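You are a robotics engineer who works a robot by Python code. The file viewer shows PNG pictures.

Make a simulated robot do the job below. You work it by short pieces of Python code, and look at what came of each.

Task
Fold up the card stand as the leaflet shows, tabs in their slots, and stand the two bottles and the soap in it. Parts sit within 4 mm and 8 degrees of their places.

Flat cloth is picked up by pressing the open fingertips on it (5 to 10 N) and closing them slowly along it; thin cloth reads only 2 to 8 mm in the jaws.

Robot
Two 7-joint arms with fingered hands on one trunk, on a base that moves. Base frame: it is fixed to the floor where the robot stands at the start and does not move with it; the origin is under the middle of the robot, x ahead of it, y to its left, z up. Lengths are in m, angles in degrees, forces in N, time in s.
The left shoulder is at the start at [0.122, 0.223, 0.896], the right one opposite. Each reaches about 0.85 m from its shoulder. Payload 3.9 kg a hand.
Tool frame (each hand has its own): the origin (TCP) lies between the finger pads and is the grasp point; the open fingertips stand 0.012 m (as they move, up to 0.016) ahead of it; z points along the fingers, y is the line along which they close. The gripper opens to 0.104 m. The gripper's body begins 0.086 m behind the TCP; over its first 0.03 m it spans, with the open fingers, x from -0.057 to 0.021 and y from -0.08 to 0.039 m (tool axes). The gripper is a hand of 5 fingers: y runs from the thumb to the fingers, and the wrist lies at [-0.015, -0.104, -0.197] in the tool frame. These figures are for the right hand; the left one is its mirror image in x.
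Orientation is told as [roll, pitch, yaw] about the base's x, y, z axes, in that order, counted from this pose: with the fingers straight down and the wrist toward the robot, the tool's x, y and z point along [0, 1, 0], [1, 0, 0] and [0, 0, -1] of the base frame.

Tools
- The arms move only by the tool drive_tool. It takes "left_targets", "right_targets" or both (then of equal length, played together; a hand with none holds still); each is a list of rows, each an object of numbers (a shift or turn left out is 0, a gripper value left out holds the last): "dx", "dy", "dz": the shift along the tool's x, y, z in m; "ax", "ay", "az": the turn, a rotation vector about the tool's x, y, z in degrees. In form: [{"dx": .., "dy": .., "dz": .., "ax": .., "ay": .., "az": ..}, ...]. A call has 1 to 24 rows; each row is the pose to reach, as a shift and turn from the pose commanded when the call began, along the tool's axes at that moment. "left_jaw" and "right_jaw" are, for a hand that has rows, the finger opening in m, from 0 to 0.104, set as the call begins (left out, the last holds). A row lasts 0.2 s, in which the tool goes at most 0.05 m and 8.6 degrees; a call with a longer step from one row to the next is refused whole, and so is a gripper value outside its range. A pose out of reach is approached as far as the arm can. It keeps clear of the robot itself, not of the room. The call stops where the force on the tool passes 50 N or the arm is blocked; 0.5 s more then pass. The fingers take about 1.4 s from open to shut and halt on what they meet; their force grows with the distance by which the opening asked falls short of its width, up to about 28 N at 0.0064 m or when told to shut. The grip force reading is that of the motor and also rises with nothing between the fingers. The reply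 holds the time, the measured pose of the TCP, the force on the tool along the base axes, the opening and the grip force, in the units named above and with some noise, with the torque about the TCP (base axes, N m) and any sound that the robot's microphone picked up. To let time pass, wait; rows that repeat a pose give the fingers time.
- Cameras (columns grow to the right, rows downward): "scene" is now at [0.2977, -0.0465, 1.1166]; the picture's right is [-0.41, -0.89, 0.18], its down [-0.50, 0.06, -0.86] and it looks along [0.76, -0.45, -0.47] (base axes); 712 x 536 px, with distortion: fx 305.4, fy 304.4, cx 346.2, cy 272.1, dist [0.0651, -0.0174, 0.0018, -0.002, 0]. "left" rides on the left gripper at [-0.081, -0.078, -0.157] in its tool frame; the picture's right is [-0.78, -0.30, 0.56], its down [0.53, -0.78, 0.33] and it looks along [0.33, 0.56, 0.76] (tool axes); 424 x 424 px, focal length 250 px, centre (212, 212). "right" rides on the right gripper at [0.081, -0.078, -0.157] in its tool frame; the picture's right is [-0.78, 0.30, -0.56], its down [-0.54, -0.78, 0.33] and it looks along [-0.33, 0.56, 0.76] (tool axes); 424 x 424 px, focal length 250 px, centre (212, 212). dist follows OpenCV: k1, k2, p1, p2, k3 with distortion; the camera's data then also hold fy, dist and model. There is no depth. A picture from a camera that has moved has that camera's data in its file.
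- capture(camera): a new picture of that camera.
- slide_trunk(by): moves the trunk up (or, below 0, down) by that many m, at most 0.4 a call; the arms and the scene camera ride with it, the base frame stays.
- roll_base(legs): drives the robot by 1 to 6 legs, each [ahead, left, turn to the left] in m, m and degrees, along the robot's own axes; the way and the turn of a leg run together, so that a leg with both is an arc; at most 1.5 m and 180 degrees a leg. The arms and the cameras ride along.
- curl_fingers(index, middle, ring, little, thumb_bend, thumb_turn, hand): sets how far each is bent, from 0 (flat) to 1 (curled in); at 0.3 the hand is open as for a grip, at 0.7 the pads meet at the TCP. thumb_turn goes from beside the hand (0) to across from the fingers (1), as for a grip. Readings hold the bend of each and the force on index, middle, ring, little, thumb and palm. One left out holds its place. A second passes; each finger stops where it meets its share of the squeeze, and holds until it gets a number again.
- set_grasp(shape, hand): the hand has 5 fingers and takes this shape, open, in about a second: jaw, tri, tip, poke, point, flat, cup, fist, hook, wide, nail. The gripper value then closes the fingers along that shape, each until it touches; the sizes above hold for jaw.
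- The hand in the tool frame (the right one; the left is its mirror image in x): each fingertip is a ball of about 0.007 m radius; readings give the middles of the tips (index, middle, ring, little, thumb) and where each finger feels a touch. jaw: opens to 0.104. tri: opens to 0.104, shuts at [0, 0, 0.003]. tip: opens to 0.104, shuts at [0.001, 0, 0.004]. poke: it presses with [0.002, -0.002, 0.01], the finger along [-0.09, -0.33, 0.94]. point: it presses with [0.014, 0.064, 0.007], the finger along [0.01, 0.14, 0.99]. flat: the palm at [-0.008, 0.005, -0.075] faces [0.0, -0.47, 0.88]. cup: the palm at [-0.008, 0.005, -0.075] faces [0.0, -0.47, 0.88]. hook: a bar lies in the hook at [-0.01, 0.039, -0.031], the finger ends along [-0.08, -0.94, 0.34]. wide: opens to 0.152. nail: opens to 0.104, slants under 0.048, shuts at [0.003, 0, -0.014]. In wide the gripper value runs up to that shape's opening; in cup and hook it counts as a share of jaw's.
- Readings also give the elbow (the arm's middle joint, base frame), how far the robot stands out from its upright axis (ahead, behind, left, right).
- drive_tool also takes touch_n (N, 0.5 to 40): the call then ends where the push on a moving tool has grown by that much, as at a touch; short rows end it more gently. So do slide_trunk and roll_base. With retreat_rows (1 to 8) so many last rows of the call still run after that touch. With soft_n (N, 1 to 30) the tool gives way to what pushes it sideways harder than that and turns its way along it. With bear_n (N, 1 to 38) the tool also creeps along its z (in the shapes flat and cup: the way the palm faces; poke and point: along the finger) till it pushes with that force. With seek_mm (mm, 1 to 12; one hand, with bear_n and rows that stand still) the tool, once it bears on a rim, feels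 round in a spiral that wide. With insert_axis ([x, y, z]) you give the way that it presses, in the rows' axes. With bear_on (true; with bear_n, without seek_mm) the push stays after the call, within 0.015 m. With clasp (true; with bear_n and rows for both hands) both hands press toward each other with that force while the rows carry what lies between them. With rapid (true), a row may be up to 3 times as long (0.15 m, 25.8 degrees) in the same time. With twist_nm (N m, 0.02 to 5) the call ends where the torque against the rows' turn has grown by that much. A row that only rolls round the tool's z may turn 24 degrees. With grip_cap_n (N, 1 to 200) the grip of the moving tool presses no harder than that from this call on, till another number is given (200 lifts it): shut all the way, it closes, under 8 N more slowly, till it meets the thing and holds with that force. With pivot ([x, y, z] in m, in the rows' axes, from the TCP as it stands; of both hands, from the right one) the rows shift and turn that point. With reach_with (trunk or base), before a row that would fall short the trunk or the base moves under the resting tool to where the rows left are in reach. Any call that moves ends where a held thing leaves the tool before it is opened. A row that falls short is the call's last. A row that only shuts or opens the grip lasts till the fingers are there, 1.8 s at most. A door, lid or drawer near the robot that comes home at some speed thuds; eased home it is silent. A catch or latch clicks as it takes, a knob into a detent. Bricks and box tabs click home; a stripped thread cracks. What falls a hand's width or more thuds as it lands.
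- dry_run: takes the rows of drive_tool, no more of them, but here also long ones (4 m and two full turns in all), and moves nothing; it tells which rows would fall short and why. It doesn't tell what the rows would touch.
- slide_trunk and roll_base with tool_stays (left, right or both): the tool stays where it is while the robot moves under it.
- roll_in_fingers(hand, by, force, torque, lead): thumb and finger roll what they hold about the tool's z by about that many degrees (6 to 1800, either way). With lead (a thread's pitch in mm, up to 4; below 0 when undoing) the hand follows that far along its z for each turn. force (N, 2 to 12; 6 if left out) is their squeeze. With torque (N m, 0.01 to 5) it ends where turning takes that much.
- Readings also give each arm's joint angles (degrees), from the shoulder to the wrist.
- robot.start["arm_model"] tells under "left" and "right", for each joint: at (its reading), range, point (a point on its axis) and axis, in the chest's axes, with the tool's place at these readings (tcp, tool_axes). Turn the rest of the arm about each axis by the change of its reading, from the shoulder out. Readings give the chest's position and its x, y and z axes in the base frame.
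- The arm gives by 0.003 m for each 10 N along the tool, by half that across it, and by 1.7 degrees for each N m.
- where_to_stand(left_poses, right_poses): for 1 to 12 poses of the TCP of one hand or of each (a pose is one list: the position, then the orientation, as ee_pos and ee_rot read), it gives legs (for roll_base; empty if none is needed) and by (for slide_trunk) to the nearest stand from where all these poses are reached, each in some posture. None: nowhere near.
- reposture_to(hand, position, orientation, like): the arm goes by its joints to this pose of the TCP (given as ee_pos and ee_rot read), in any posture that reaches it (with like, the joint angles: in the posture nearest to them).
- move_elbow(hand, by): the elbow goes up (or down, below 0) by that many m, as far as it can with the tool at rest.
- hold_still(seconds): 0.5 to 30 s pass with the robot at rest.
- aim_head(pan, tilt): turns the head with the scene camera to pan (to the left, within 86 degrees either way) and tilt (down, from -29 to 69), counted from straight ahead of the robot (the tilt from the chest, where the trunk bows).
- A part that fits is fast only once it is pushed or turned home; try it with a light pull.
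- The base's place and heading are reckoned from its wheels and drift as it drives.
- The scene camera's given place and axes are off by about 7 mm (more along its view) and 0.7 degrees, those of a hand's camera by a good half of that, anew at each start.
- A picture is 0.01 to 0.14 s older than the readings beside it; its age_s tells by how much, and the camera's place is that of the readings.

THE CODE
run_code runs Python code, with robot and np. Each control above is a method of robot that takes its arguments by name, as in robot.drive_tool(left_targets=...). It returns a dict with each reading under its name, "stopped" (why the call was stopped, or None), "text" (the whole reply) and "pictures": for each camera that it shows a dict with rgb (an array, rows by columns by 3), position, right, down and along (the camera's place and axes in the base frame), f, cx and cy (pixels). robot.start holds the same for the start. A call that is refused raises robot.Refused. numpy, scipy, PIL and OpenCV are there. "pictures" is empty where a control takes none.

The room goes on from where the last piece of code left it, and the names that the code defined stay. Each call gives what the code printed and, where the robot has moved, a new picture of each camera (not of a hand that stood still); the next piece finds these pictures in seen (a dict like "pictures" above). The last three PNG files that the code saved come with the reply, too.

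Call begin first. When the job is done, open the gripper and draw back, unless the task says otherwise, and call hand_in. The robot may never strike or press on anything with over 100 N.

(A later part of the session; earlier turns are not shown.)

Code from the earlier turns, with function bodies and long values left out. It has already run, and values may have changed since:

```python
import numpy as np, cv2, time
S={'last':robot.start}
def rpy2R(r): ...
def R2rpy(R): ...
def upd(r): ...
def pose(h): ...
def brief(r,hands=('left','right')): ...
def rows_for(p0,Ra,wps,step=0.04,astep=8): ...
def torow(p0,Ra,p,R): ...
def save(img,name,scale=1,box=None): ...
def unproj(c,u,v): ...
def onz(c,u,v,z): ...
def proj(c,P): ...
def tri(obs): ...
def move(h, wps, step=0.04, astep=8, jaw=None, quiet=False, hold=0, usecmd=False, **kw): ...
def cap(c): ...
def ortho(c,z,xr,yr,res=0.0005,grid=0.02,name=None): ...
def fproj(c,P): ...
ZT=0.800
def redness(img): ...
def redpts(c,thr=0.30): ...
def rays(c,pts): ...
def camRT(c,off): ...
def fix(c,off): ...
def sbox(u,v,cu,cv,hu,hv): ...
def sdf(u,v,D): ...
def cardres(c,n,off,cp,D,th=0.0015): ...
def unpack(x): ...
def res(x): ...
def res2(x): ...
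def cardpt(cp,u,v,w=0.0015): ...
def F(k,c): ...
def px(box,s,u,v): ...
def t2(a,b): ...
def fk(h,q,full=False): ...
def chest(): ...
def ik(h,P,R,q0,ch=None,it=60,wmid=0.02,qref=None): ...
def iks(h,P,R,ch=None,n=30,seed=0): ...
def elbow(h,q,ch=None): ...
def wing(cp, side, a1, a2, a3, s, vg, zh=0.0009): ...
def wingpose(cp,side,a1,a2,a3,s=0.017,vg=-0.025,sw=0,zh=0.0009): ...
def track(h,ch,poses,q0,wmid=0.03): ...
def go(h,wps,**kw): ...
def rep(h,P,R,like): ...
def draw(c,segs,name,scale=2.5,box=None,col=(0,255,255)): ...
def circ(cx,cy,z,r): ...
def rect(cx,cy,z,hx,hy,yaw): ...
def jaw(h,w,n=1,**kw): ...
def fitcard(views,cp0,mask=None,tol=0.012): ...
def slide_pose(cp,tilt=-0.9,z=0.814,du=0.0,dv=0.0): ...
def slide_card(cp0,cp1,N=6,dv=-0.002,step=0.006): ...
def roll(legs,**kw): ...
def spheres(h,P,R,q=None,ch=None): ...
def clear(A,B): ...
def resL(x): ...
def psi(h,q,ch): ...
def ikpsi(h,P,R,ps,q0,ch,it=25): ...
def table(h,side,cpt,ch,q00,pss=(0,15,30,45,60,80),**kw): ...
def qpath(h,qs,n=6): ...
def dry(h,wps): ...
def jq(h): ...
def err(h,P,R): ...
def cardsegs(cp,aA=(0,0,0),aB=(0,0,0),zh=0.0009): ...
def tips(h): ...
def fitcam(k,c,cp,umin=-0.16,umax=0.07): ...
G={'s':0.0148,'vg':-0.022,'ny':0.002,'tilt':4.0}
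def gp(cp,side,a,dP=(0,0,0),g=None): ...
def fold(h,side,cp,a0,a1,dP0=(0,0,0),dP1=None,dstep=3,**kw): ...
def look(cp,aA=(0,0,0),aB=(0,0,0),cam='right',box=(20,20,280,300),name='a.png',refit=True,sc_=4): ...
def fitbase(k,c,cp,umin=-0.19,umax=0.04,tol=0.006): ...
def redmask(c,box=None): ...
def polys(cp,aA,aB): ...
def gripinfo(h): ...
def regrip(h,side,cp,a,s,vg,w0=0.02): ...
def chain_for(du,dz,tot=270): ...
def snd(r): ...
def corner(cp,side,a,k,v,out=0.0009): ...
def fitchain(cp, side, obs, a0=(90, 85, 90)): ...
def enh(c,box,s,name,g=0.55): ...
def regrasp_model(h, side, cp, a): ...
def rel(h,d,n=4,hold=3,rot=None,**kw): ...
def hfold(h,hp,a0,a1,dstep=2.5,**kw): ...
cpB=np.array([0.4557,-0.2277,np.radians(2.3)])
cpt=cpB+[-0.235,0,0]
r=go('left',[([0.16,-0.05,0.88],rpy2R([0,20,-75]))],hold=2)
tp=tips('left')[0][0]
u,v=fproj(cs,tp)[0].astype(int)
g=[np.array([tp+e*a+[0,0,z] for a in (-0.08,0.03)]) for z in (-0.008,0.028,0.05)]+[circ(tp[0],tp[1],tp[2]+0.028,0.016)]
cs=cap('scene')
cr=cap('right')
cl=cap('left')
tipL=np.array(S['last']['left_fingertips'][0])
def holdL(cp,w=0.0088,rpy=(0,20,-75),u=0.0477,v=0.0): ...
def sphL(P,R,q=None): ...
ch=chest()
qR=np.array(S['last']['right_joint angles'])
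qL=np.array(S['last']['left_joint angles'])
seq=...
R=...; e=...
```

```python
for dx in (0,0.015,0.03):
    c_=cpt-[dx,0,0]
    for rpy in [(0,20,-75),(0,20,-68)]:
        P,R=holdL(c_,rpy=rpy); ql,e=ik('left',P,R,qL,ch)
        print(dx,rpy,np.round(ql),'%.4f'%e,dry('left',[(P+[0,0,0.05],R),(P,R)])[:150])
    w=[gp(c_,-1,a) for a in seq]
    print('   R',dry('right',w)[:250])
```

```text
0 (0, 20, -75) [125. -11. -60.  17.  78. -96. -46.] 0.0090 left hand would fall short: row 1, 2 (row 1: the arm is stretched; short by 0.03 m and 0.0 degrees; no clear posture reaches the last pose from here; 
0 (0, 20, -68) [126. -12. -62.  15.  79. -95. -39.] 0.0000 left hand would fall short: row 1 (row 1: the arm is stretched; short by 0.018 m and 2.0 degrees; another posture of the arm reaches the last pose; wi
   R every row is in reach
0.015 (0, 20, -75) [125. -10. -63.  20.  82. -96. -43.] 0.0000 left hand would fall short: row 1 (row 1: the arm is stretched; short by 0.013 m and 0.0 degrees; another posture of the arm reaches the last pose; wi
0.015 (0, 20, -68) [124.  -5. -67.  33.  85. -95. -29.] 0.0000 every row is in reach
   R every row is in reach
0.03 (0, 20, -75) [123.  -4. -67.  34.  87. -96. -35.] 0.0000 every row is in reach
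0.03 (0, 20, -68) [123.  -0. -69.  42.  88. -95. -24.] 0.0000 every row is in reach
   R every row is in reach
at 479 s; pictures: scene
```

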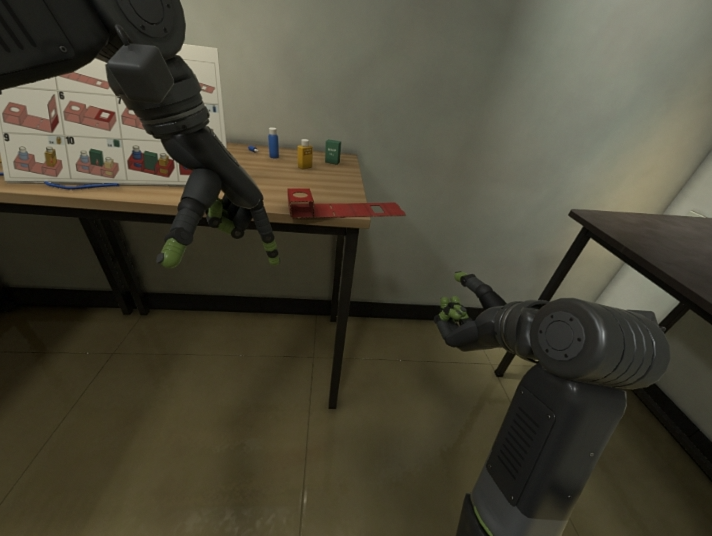

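```python
c_=cpt-[0.028,0,0]
LR=(0,20,-73)
P,R=holdL(c_,rpy=LR)
r=go('left',[(P+[0,0,0.045],R),(P,R)],hold=2); jq('left')
seq2=[(0,0,0),(30,0,0),(60,0,0),(90,0,0),(120,5,5),(90,45,3),(90,90,3),(75,105,0),(60,123,-2),(72,93,60),(85,63,124),(90,90,90)]
w=[gp(c_,-1,a) for a in seq2]
print(dry('right',w))
print(S['last']['left_fingertips'],S['last']['left_bend'])
```

```text
t 481.0 stopped: None
  left [0.1778, -0.1091, 0.8297] [-0.3, 20.0, -73.1] F [-0.1, -0.3, 0.3] w 0.1474 ff [0.1, 0.0, 0.0, 0.0, 0.0, 0.0]
  q [132.9, -1.3, -97.8, 36.7, 117.5, -86.1, -33.9] elbow [-0.0655, 0.0967, 0.9929] psi 104
every row is in reach
[[-0.0077, 0.0754, -0.0056], [0.0095, -0.0076, -0.0571], [0.025, -0.0101, -0.0636], [0.037, -0.009, -0.0664], [-0.1048, -0.0383, -0.0674]] [0.18, 1.0, 1.0, 1.0, 0.33, 0.1]
at 481 s; pictures: scene, right, left
```

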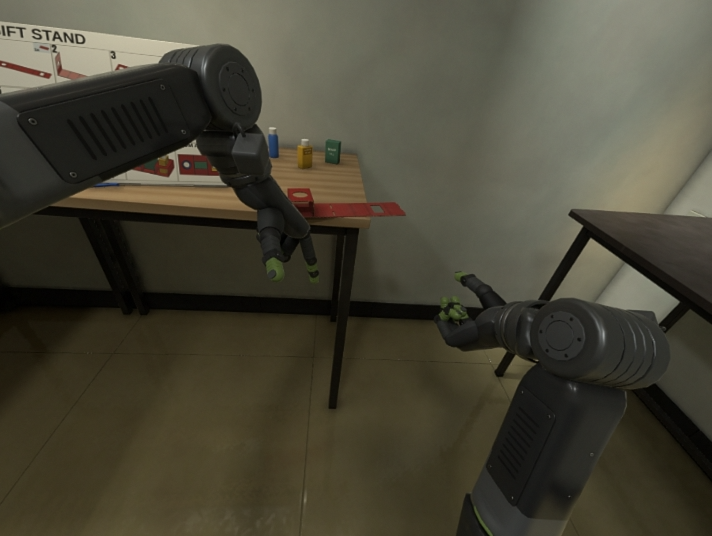

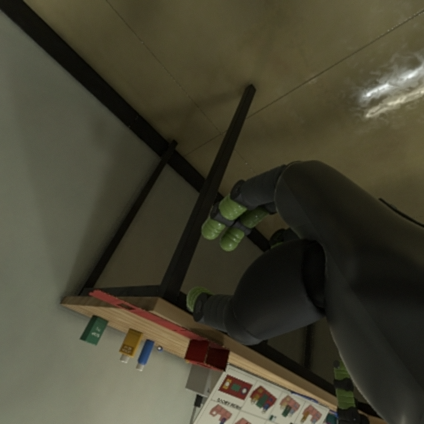

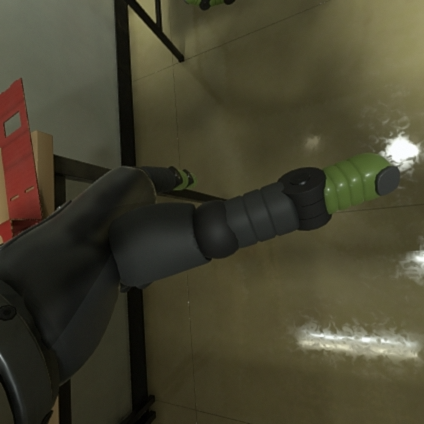

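```python
P,R=pose('left'); go('left',[(P+[-0.01,0,0.052],R)],hold=1)
P,R=pose('right'); go('right',[(P+[-0.045,-0.005,0],R)],hold=1); jq('right')
print(tips('left')[0],tips('right')[0])
r=roll([[0.263,0,0]])
cs=cap('scene'); S['urange']=(-0.2,0.0)
cp=fitbase('scene',cs,cpB,tol=0.012)
cp=fitbase('scene',cs,cp)
c=F('scene',cs); draw(c,cardsegs(cp,(90,90,90),(0,0,0))+tips('left')+tips('right'),'a.png',4,(240,170,520,370))
print(tips('left')[0],tips('right')[0])
```

```text
t 481.9 stopped: None
  left [0.1664, -0.1079, 0.8806] [-0.2, 20.0, -73.1] F [-0.2, -0.4, -0.3] w 0.1478 ff [0.1, 0.0, 0.1, 0.0, 0.0, 0.0]
t 483.3 stopped: None
  right [0.1083, -0.4083, 0.8023] [-21.9, 89.9, 160.6] F [-0.2, 0.2, -1.3] w 0.0353 ff [0.0, 0.0, 0.0, 0.0, 0.1, 0.0]
  q [58.2, -1.5, 18.7, 131.7, 7.3, -113.8, 163.1] elbow [-0.175, -0.3204, 0.63] psi -12
[[ 0.18   -0.18    0.8601]] [[ 0.1123 -0.4178  0.7771]]
t 485.8 stopped: None
[-0.2358, -0.1008, -0.1] [0.743, 0.457, 0.28, 0.349]
  base [ 0.4573 -0.227 ] yaw 2.60 med 0.48 n 255
  base [ 0.4573 -0.227 ] yaw 2.60 med 0.48 n 255
[[ 0.4464 -0.1807  0.8594]] [[ 0.3792 -0.4182  0.7767]]
at 486 s; pictures: scene, right, left, a.png
```

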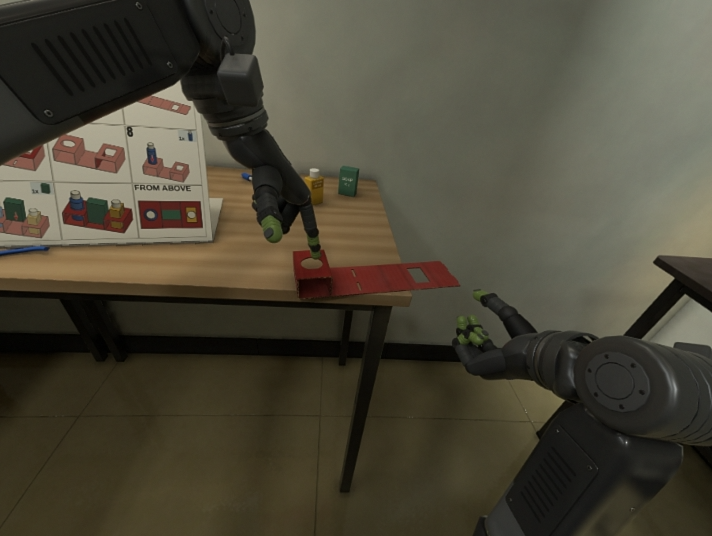

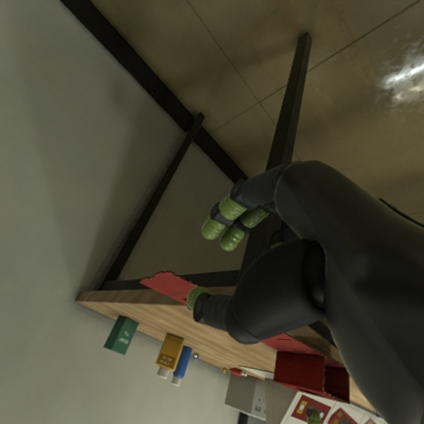

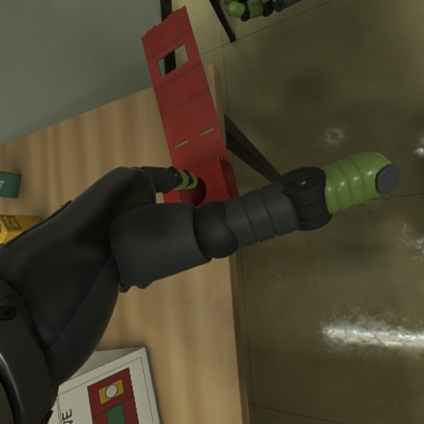

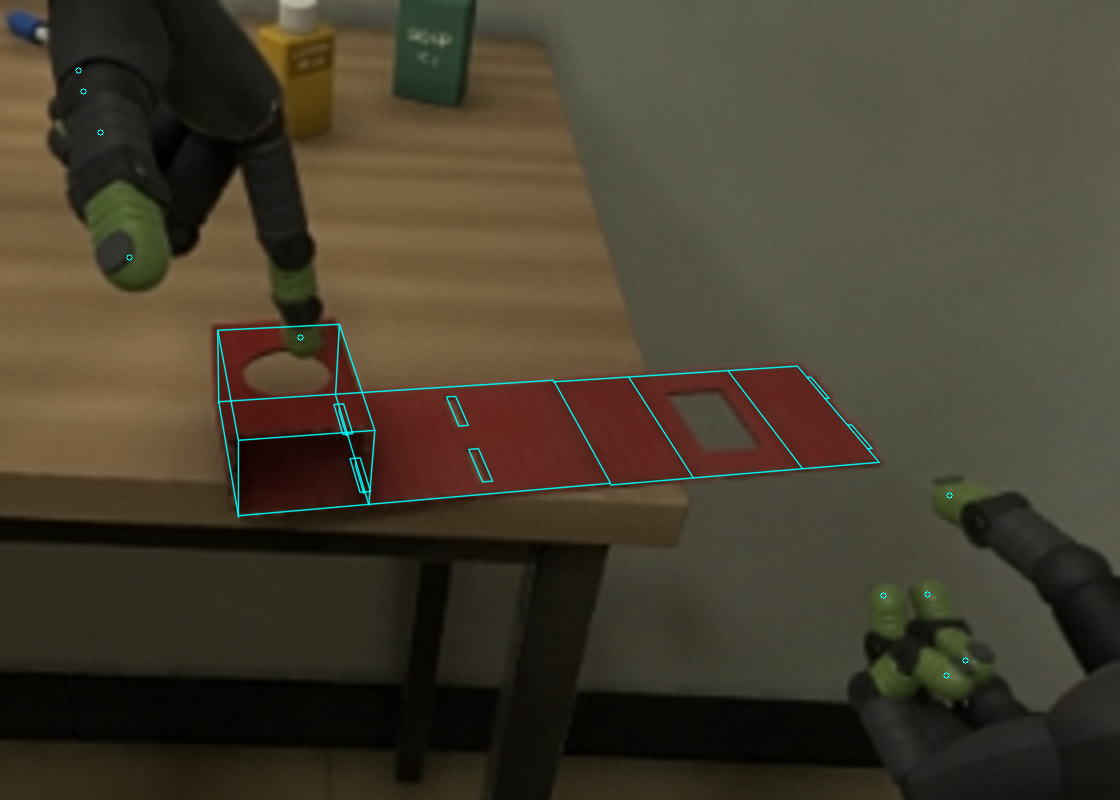

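```python
P,R=holdL(cp,w=0.048,rpy=LR)
r=go('left',[(P+[0,0,0.008],R),(P,R)],step=0.008,hold=3,touch_n=2); print(err('left',P,R))
cs=cap('scene'); cl=cap('left'); cr=cap('right')
hole=circ(*cardpt(cp,0.0477,0)[:2],ZT+0.037,0.0161)
draw(F('scene',cs),cardsegs(cp,(90,90,90),(0,0,0))+tips('left')+[hole],'a.png',7,(260,190,380,310))
draw(F('left',cl),cardsegs(cp,(90,90,90),(0,0,0))+tips('left')+[hole],'b.png',6,(110,100,260,250))
print(tips('left')[0],cardpt(cp,0.0477,0))
```

```text
t 487.4 stopped: None
  left [0.4417, -0.1085, 0.869] [-0.2, 20.0, -73.1] F [0.0, -0.7, 0.2] w 0.1476 ff [0.0, 0.0, 0.1, 0.0, 0.0, 0.0]
(array([ 0.5, -1. ,  0.5]), array([-0.1,  0.2, -0. ]))
[[ 0.4555 -0.1804  0.8485]] [ 0.4551 -0.1793  0.8015]
at 487 s; pictures: scene, right, left, a.png, b.png
```

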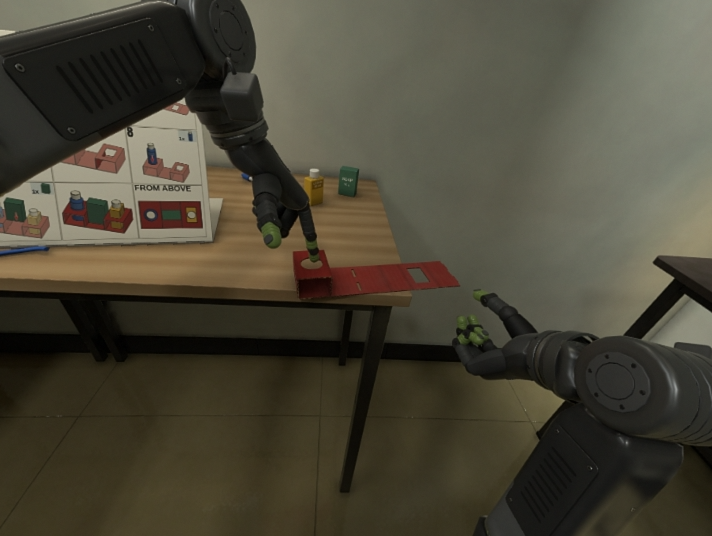

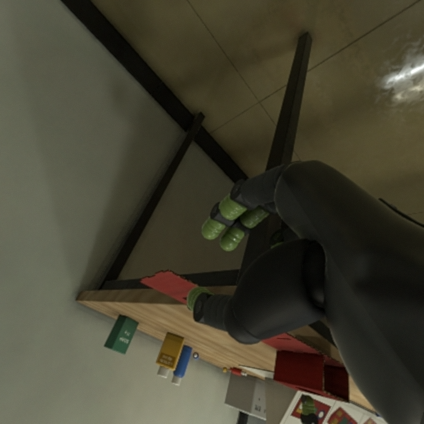

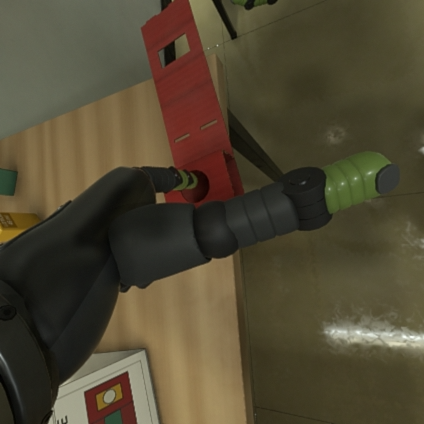

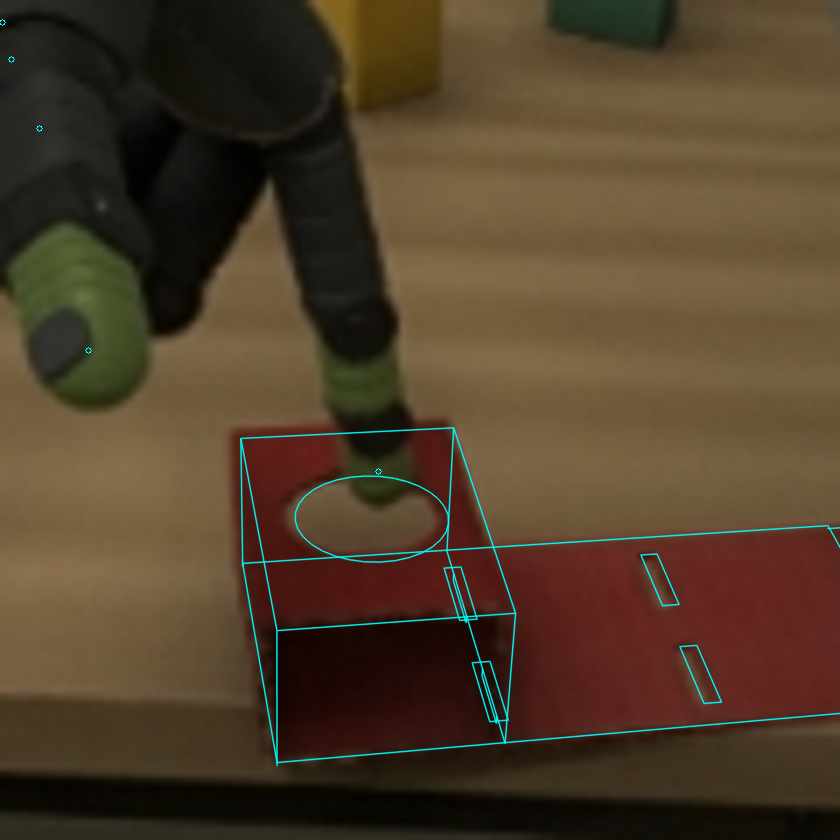

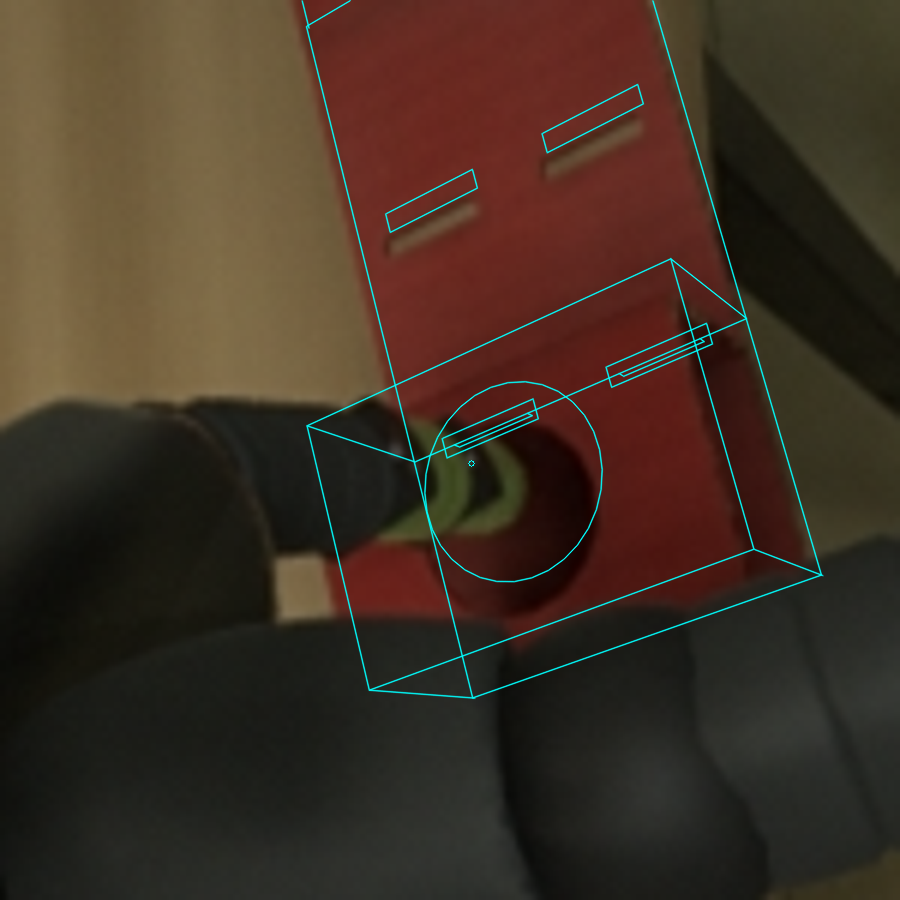

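```python
P,R=holdL(cp,w=0.014,rpy=LR)
r=move('left',[(P,R)],step=0.003,hold=2,touch_n=1.5,usecmd=True); print(err('left',P,R),tips('left')[0])
cs=cap('scene'); cl=cap('left'); cr=cap('right')
draw(F('scene',cs),cardsegs(cp,(90,90,90),(0,0,0))+tips('left')+[hole],'a.png',7,(260,190,380,310))
enh(cr,(260,330,400,424),6,'b.png')
```

```text
t 490.4 stopped: None
  left [0.4433, -0.1061, 0.8348] [-0.2, 20.0, -73.1] F [0.2, -0.3, -0.3] w 0.1476 ff [0.0, 0.0, 0.0, 0.1, 0.0, 0.1]
(array([2.1, 1.4, 0.3]), array([-0.1,  0.2, -0. ])) [[ 0.4571 -0.178   0.8143]]
at 490 s; pictures: scene, right, left, a.png, b.png
```

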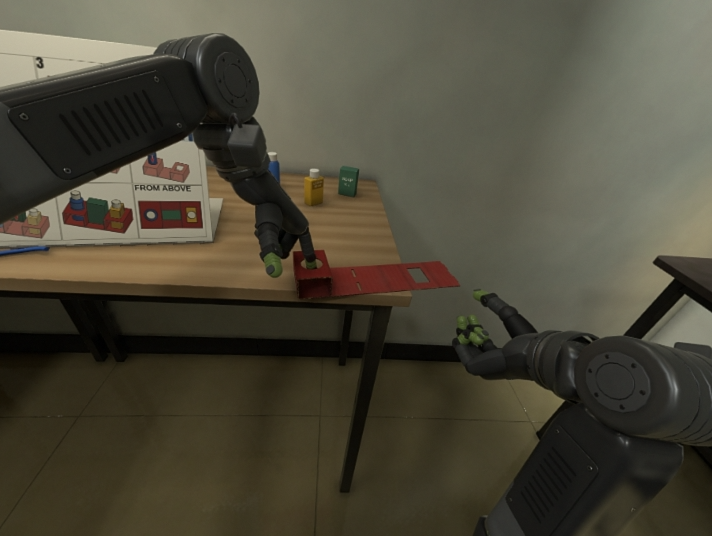

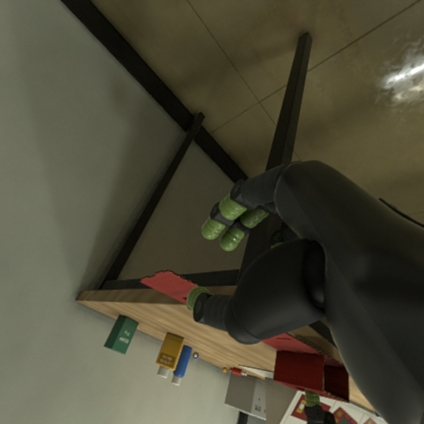

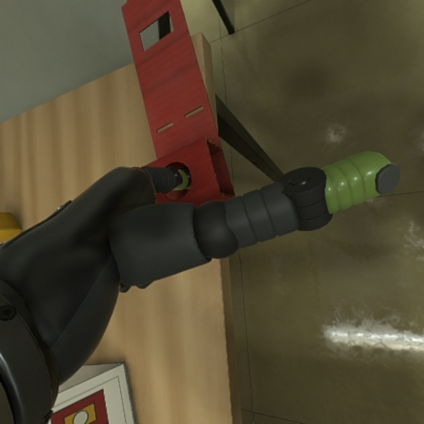

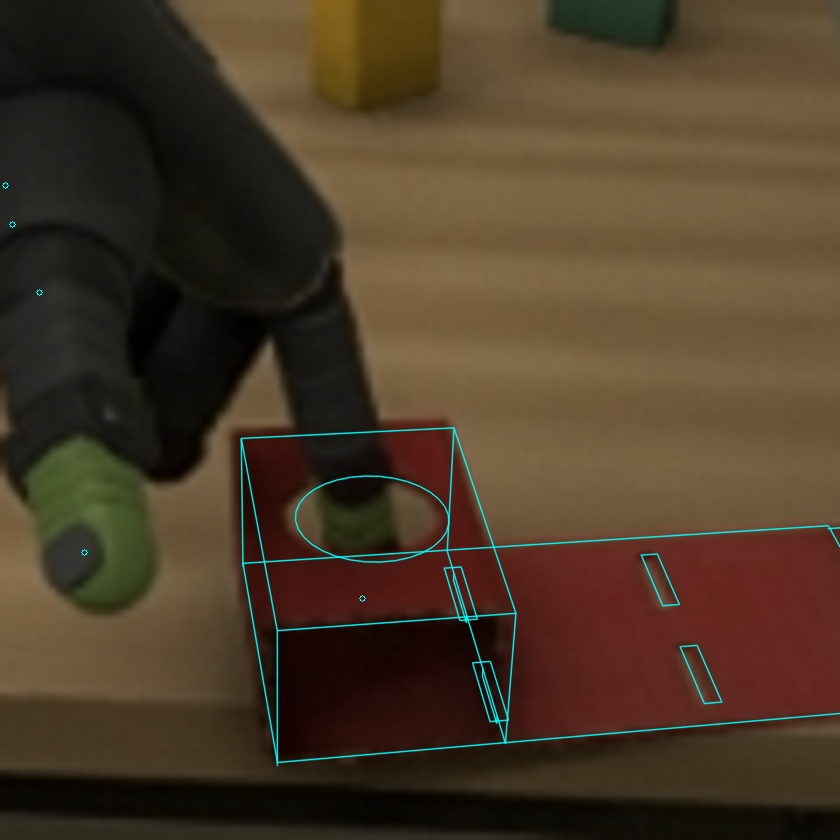

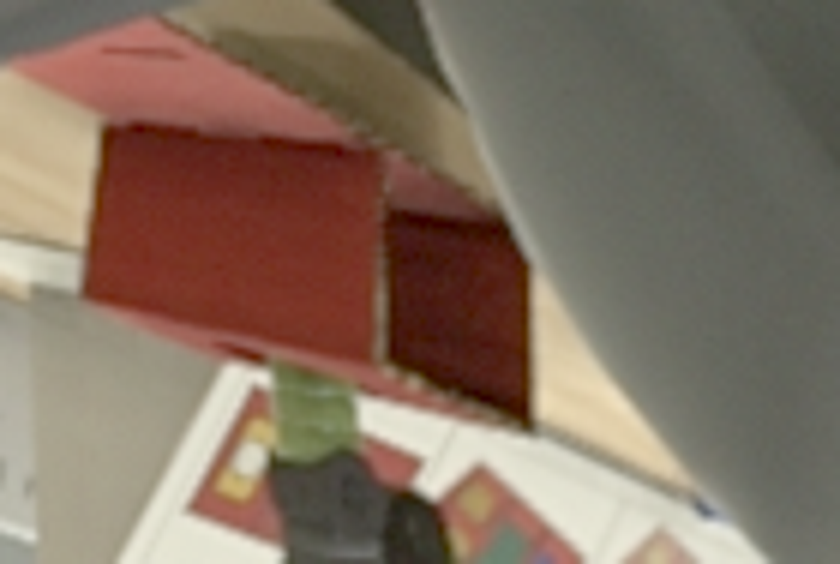

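```python
r=rel('left',[0,0,-0.012],n=16,hold=2,touch_n=4); print(tips('left')[0])
r=upd(robot.hold_still(seconds=1)); print(r['left_mean force'],r['left_finger forces'],r['left_bend'],tips('left')[0])
```

```text
t 494.1 stopped: stopped in row 16 (left hand): the force on the tool changed by as much as was asked; the commanded pose now lies on the row's line, as far along as the tool got
  left [0.4419, -0.1081, 0.827] [-0.2, 19.2, -73.1] F [-0.2, 0.0, 2.0] w 0.1477 ff [2.0, 0.0, 0.0, 0.0, 0.0, 0.0]
   mean None
[[ 0.4561 -0.1783  0.8074]]
[-0.18, -0.54, 2.75] [2.8, 0.0, 0.0, 0.0, 0.0, 0.1] [0.19, 1.0, 1.0, 1.0, 0.34, 0.1] [[ 0.4563 -0.1781  0.8072]]
at 495 s; pictures: scene, left
```

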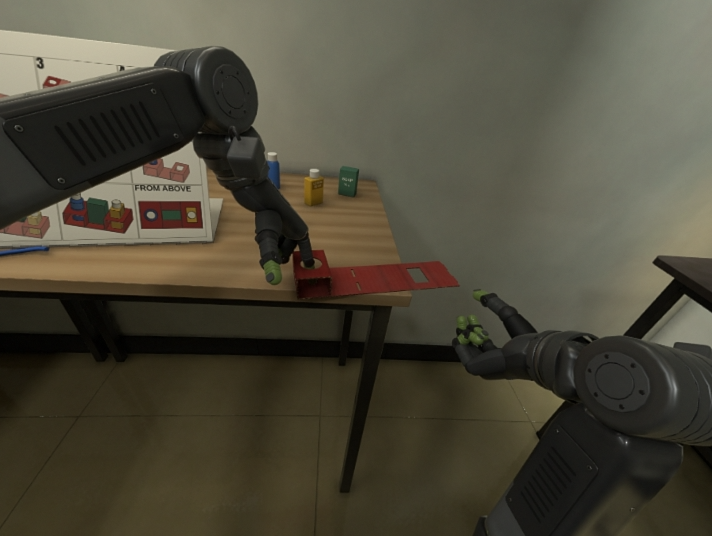

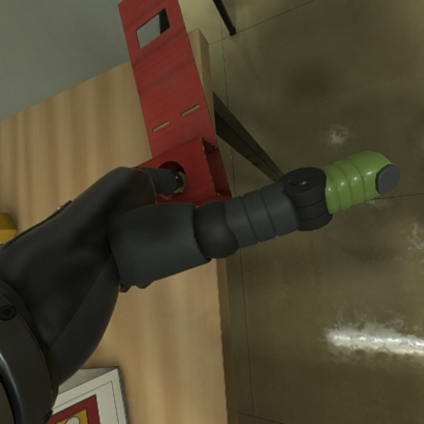

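```python
for i in range(3):
    r=rel('left',[0,0,-0.0015],n=2,hold=4); 
    if r['left_mean force'][2]>6.3: break
print(r['left_bend'],tips('left')[0])
cs=cap('scene'); cl=cap('left'); cr=cap('right')
cp=fitbase('scene',cs,cp)
draw(F('scene',cs),cardsegs(cp,(90,90,90),(0,0,0))+tips('left')+tips('right'),'a.png',5,(250,190,510,350))
draw(F('right',cr),cardsegs(cp,(90,90,90),(0,0,0))+tips('left')+tips('right'),'b.png',4,(110,200,400,424))
```

```text
t 496.3 stopped: None
  left [0.4419, -0.108, 0.8267] [0.0, 19.2, -72.9] F [-0.3, 1.1, 4.0] w 0.1477 ff [3.8, 0.0, 0.0, 0.1, 0.0, 0.0]
   mean [-0.42, -0.45, 3.48]
t 497.6 stopped: None
  left [0.4413, -0.1085, 0.8264] [-0.1, 19.2, -73.0] F [0.2, 0.7, 6.4] w 0.1477 ff [6.9, 0.1, 0.1, 0.0, 0.1, 0.0]
   mean [-0.69, 0.35, 6.16]
t 499.1 stopped: None
  left [0.4414, -0.1091, 0.8266] [-0.1, 19.0, -73.1] F [-0.3, 0.1, 8.1] w 0.1469 ff [7.8, 0.1, 0.0, 0.2, 0.1, 0.0]
   mean [-0.19, 0.2, 7.88]
[0.19, 1.0, 1.0, 1.0, 0.34, 0.1] [[ 0.4559 -0.1777  0.8068]]
  base [ 0.4577 -0.2266] yaw 2.49 med 0.47 n 255
at 499 s; pictures: scene, right, a.png, b.png
```

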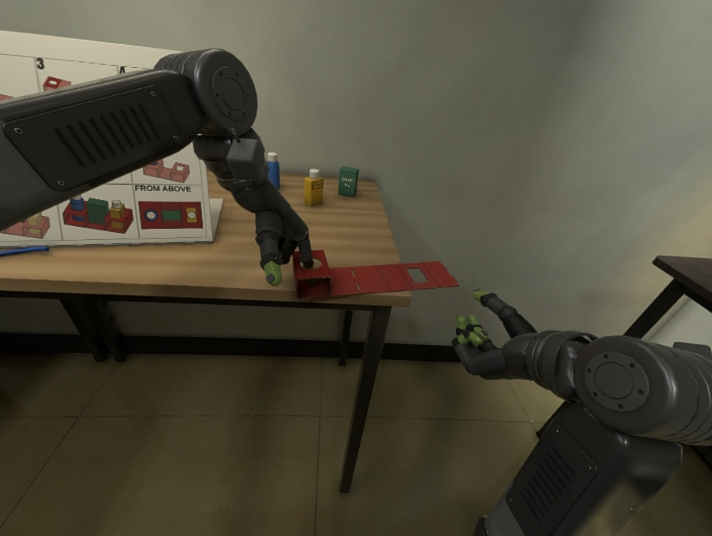

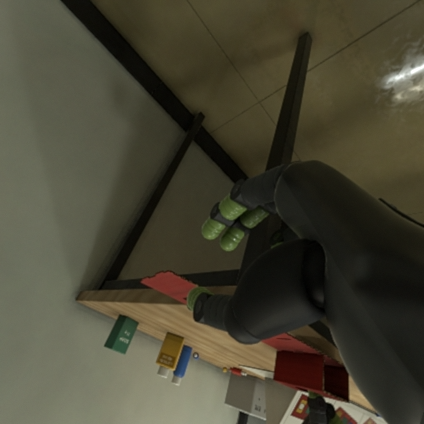

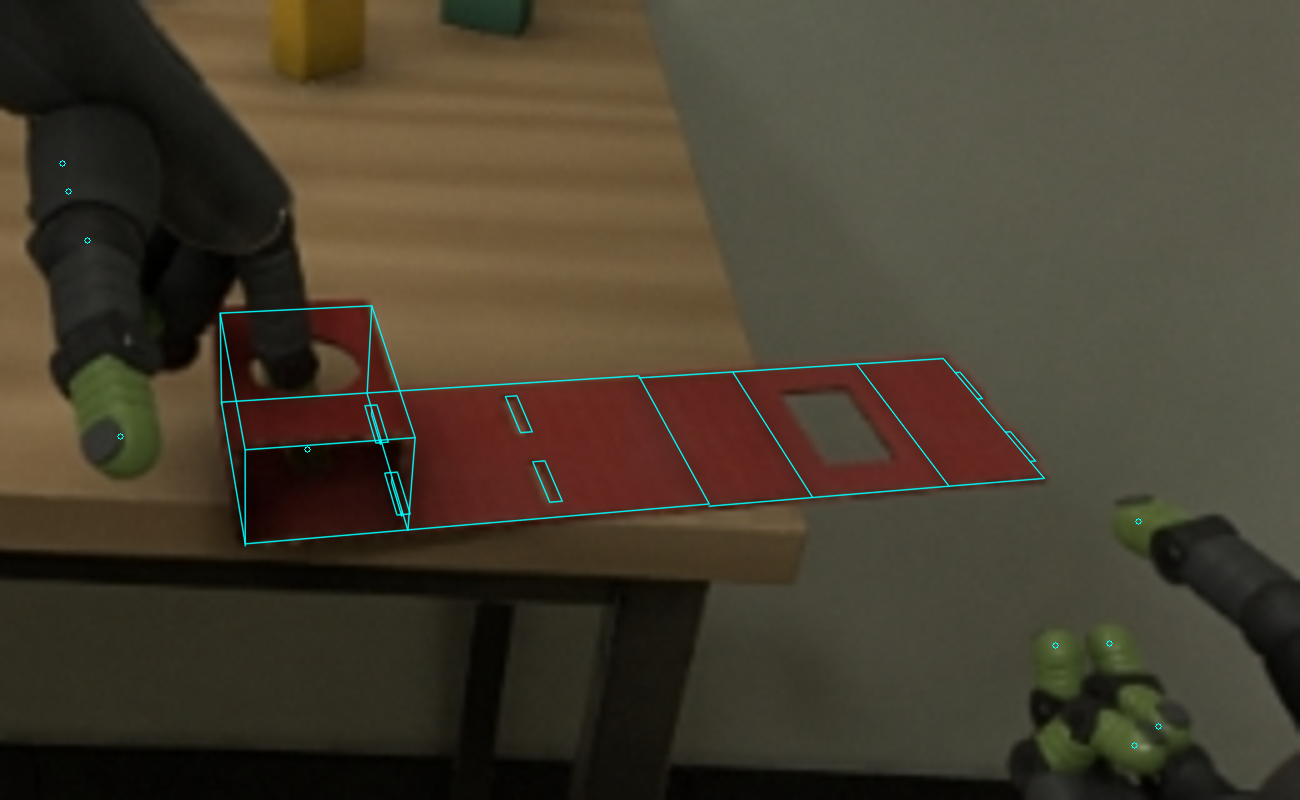

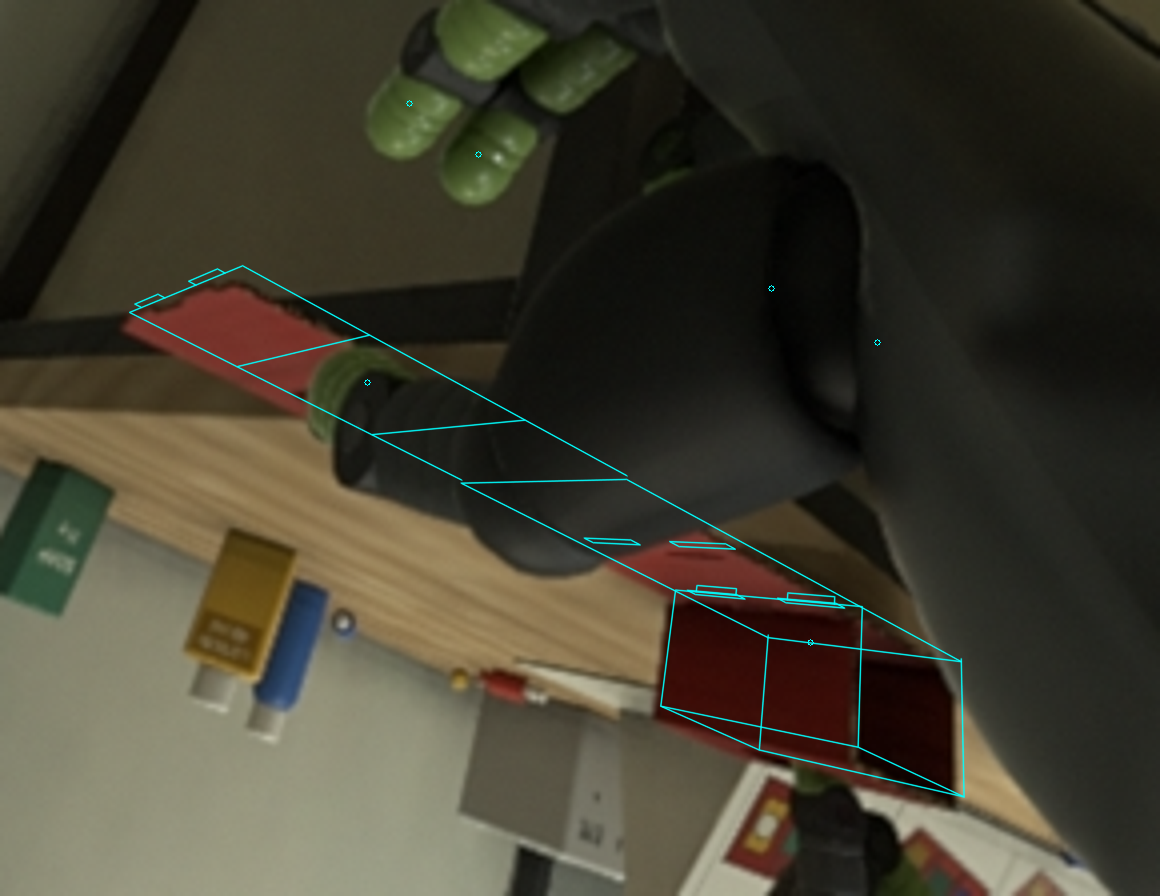

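```python
G.update(s=0.0215,vg=-0.024,tilt=4.0,ny=0.0018)
P,R=gp(cp,-1,(0,0,3))
r=go('right',[(P-0.03*R[:,2],R),(P,R)],step=0.006,hold=3,touch_n=2); print(err('right',P,R)); jq('right')
cs=cap('scene'); cl=cap('left'); cr=cap('right')
cp=fitbase('scene',cs,cp)
draw(F('scene',cs),cardsegs(cp,(90,90,90),(0,0,0))+tips('left')+tips('right'),'a.png',5,(250,190,510,350))
draw(F('right',cr),cardsegs(cp,(90,90,90),(0,0,0))+tips('left')+tips('right'),'b.png',4,(110,160,400,424))
```

```text
t 502.5 stopped: None
  right [0.4413, -0.4029, 0.7998] [-95.5, 88.9, 86.9] F [-0.2, 0.0, 0.2] w 0.0353 ff [0.0, 0.1, 0.0, 0.0, 0.1, 0.0]
(array([-0. ,  0.5, -0.4]), array([ 0.1, -0.1, -0.1]))
  q [62.2, -1.0, 15.1, 118.3, 5.9, -104.1, 165.7] elbow [0.1059, -0.3254, 0.6454] psi -10
  base [ 0.4576 -0.2262] yaw 2.53 med 0.44 n 259
at 503 s; pictures: scene, right, a.png, b.png
```

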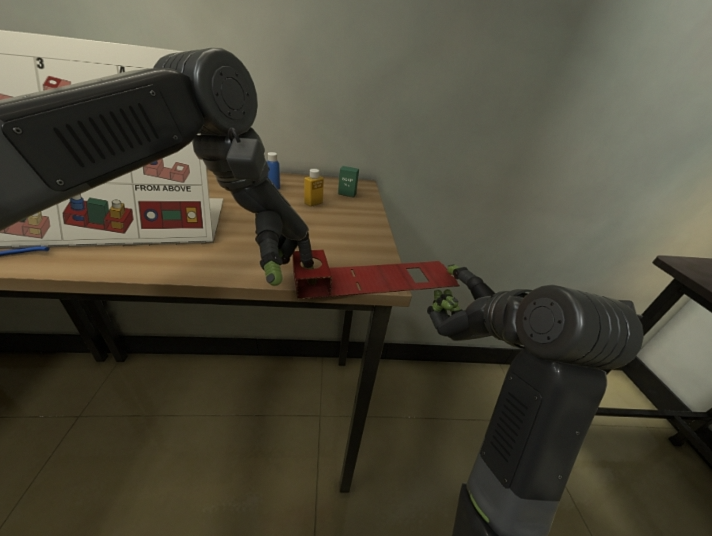

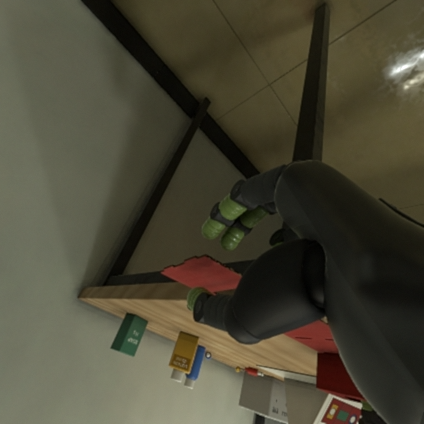

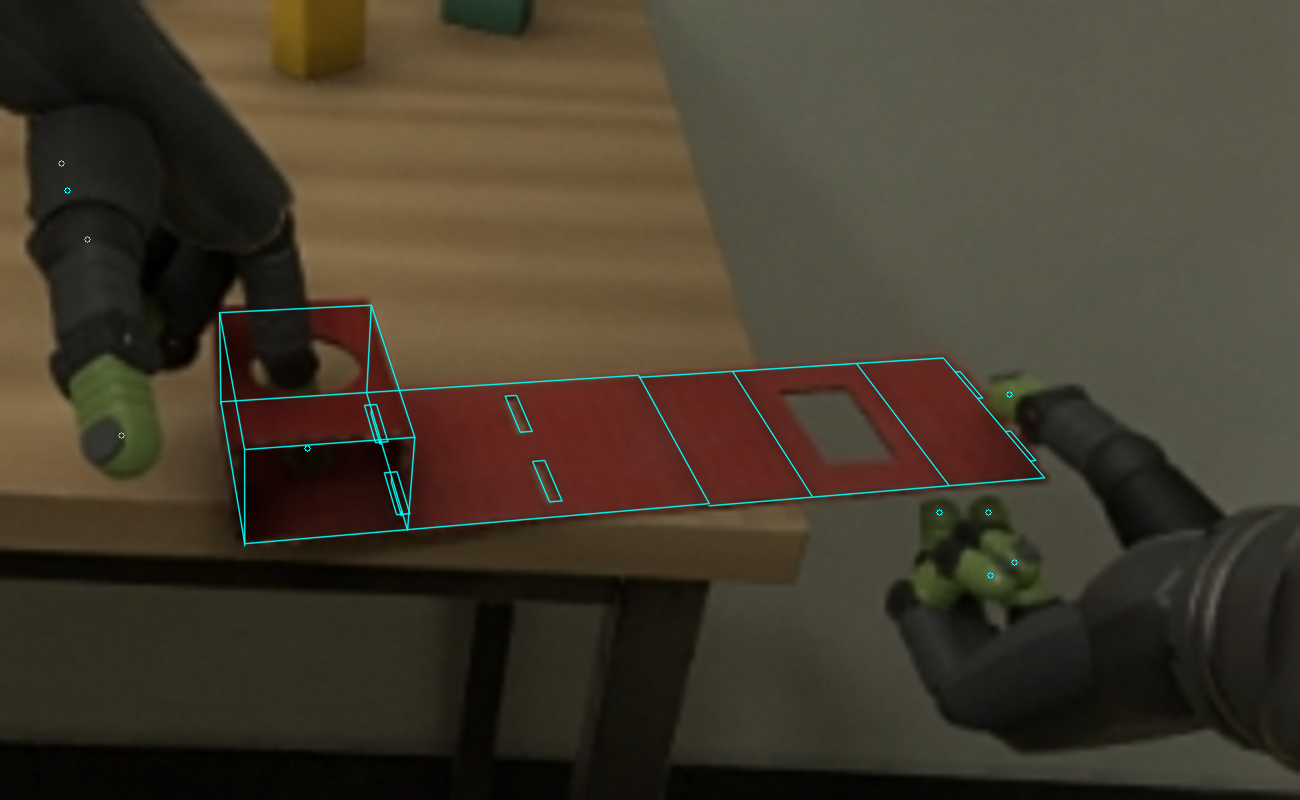

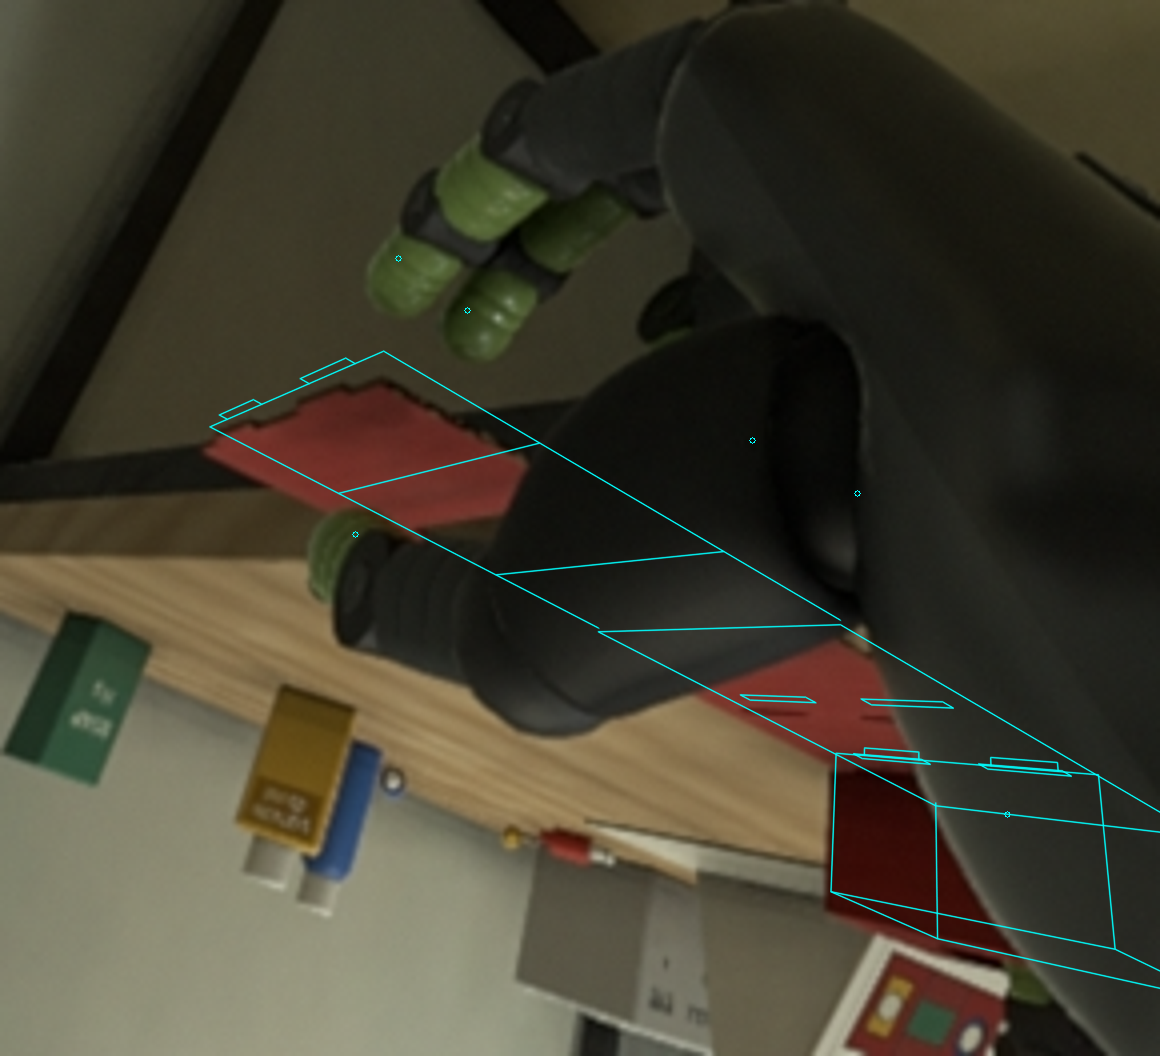

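```python
r=upd(robot.drive_tool(right_targets=[{}]*3,right_jaw=0.018))
r=upd(robot.drive_tool(right_targets=[{}]*4,right_jaw=0.0,grip_cap_n=14)); brief(r); gripinfo('right'); print(r.get('right_mean force'),r.get('left_mean force'))
cs=cap('scene'); cr=cap('right')
draw(F('scene',cs),cardsegs(cp,(90,90,90),(0,0,0))+tips('left')+tips('right'),'a.png',5,(250,190,510,350))
draw(F('right',cr),cardsegs(cp,(90,90,90),(0,0,0))+tips('left')+tips('right'),'b.png',4,(110,160,400,424))
```

```text
t 506.1 stopped: None
  left [0.4414, -0.1088, 0.8266] [-0.1, 19.0, -73.1] F [-0.9, -0.2, 8.4] w 0.147 ff [7.7, 0.0, 0.0, 0.0, 0.1, 0.1]
  right [0.4414, -0.4029, 0.7998] [-93.9, 88.8, 88.7] F [0.1, -0.7, 0.8] w 0.0 ff [7.3, 5.0, 0.1, 0.0, 12.5, 0.1]
tips [[0.0103, 0.0032, 0.0035], [-0.0094, 0.0056, 0.0033], [0.0006, -0.0077, 0.0028]] tilt 6.9 ny 0.0016
[0.11, 0.0, 0.16] [0.02, -1.07, 7.61]
at 506 s; pictures: scene, right, a.png, b.png
```

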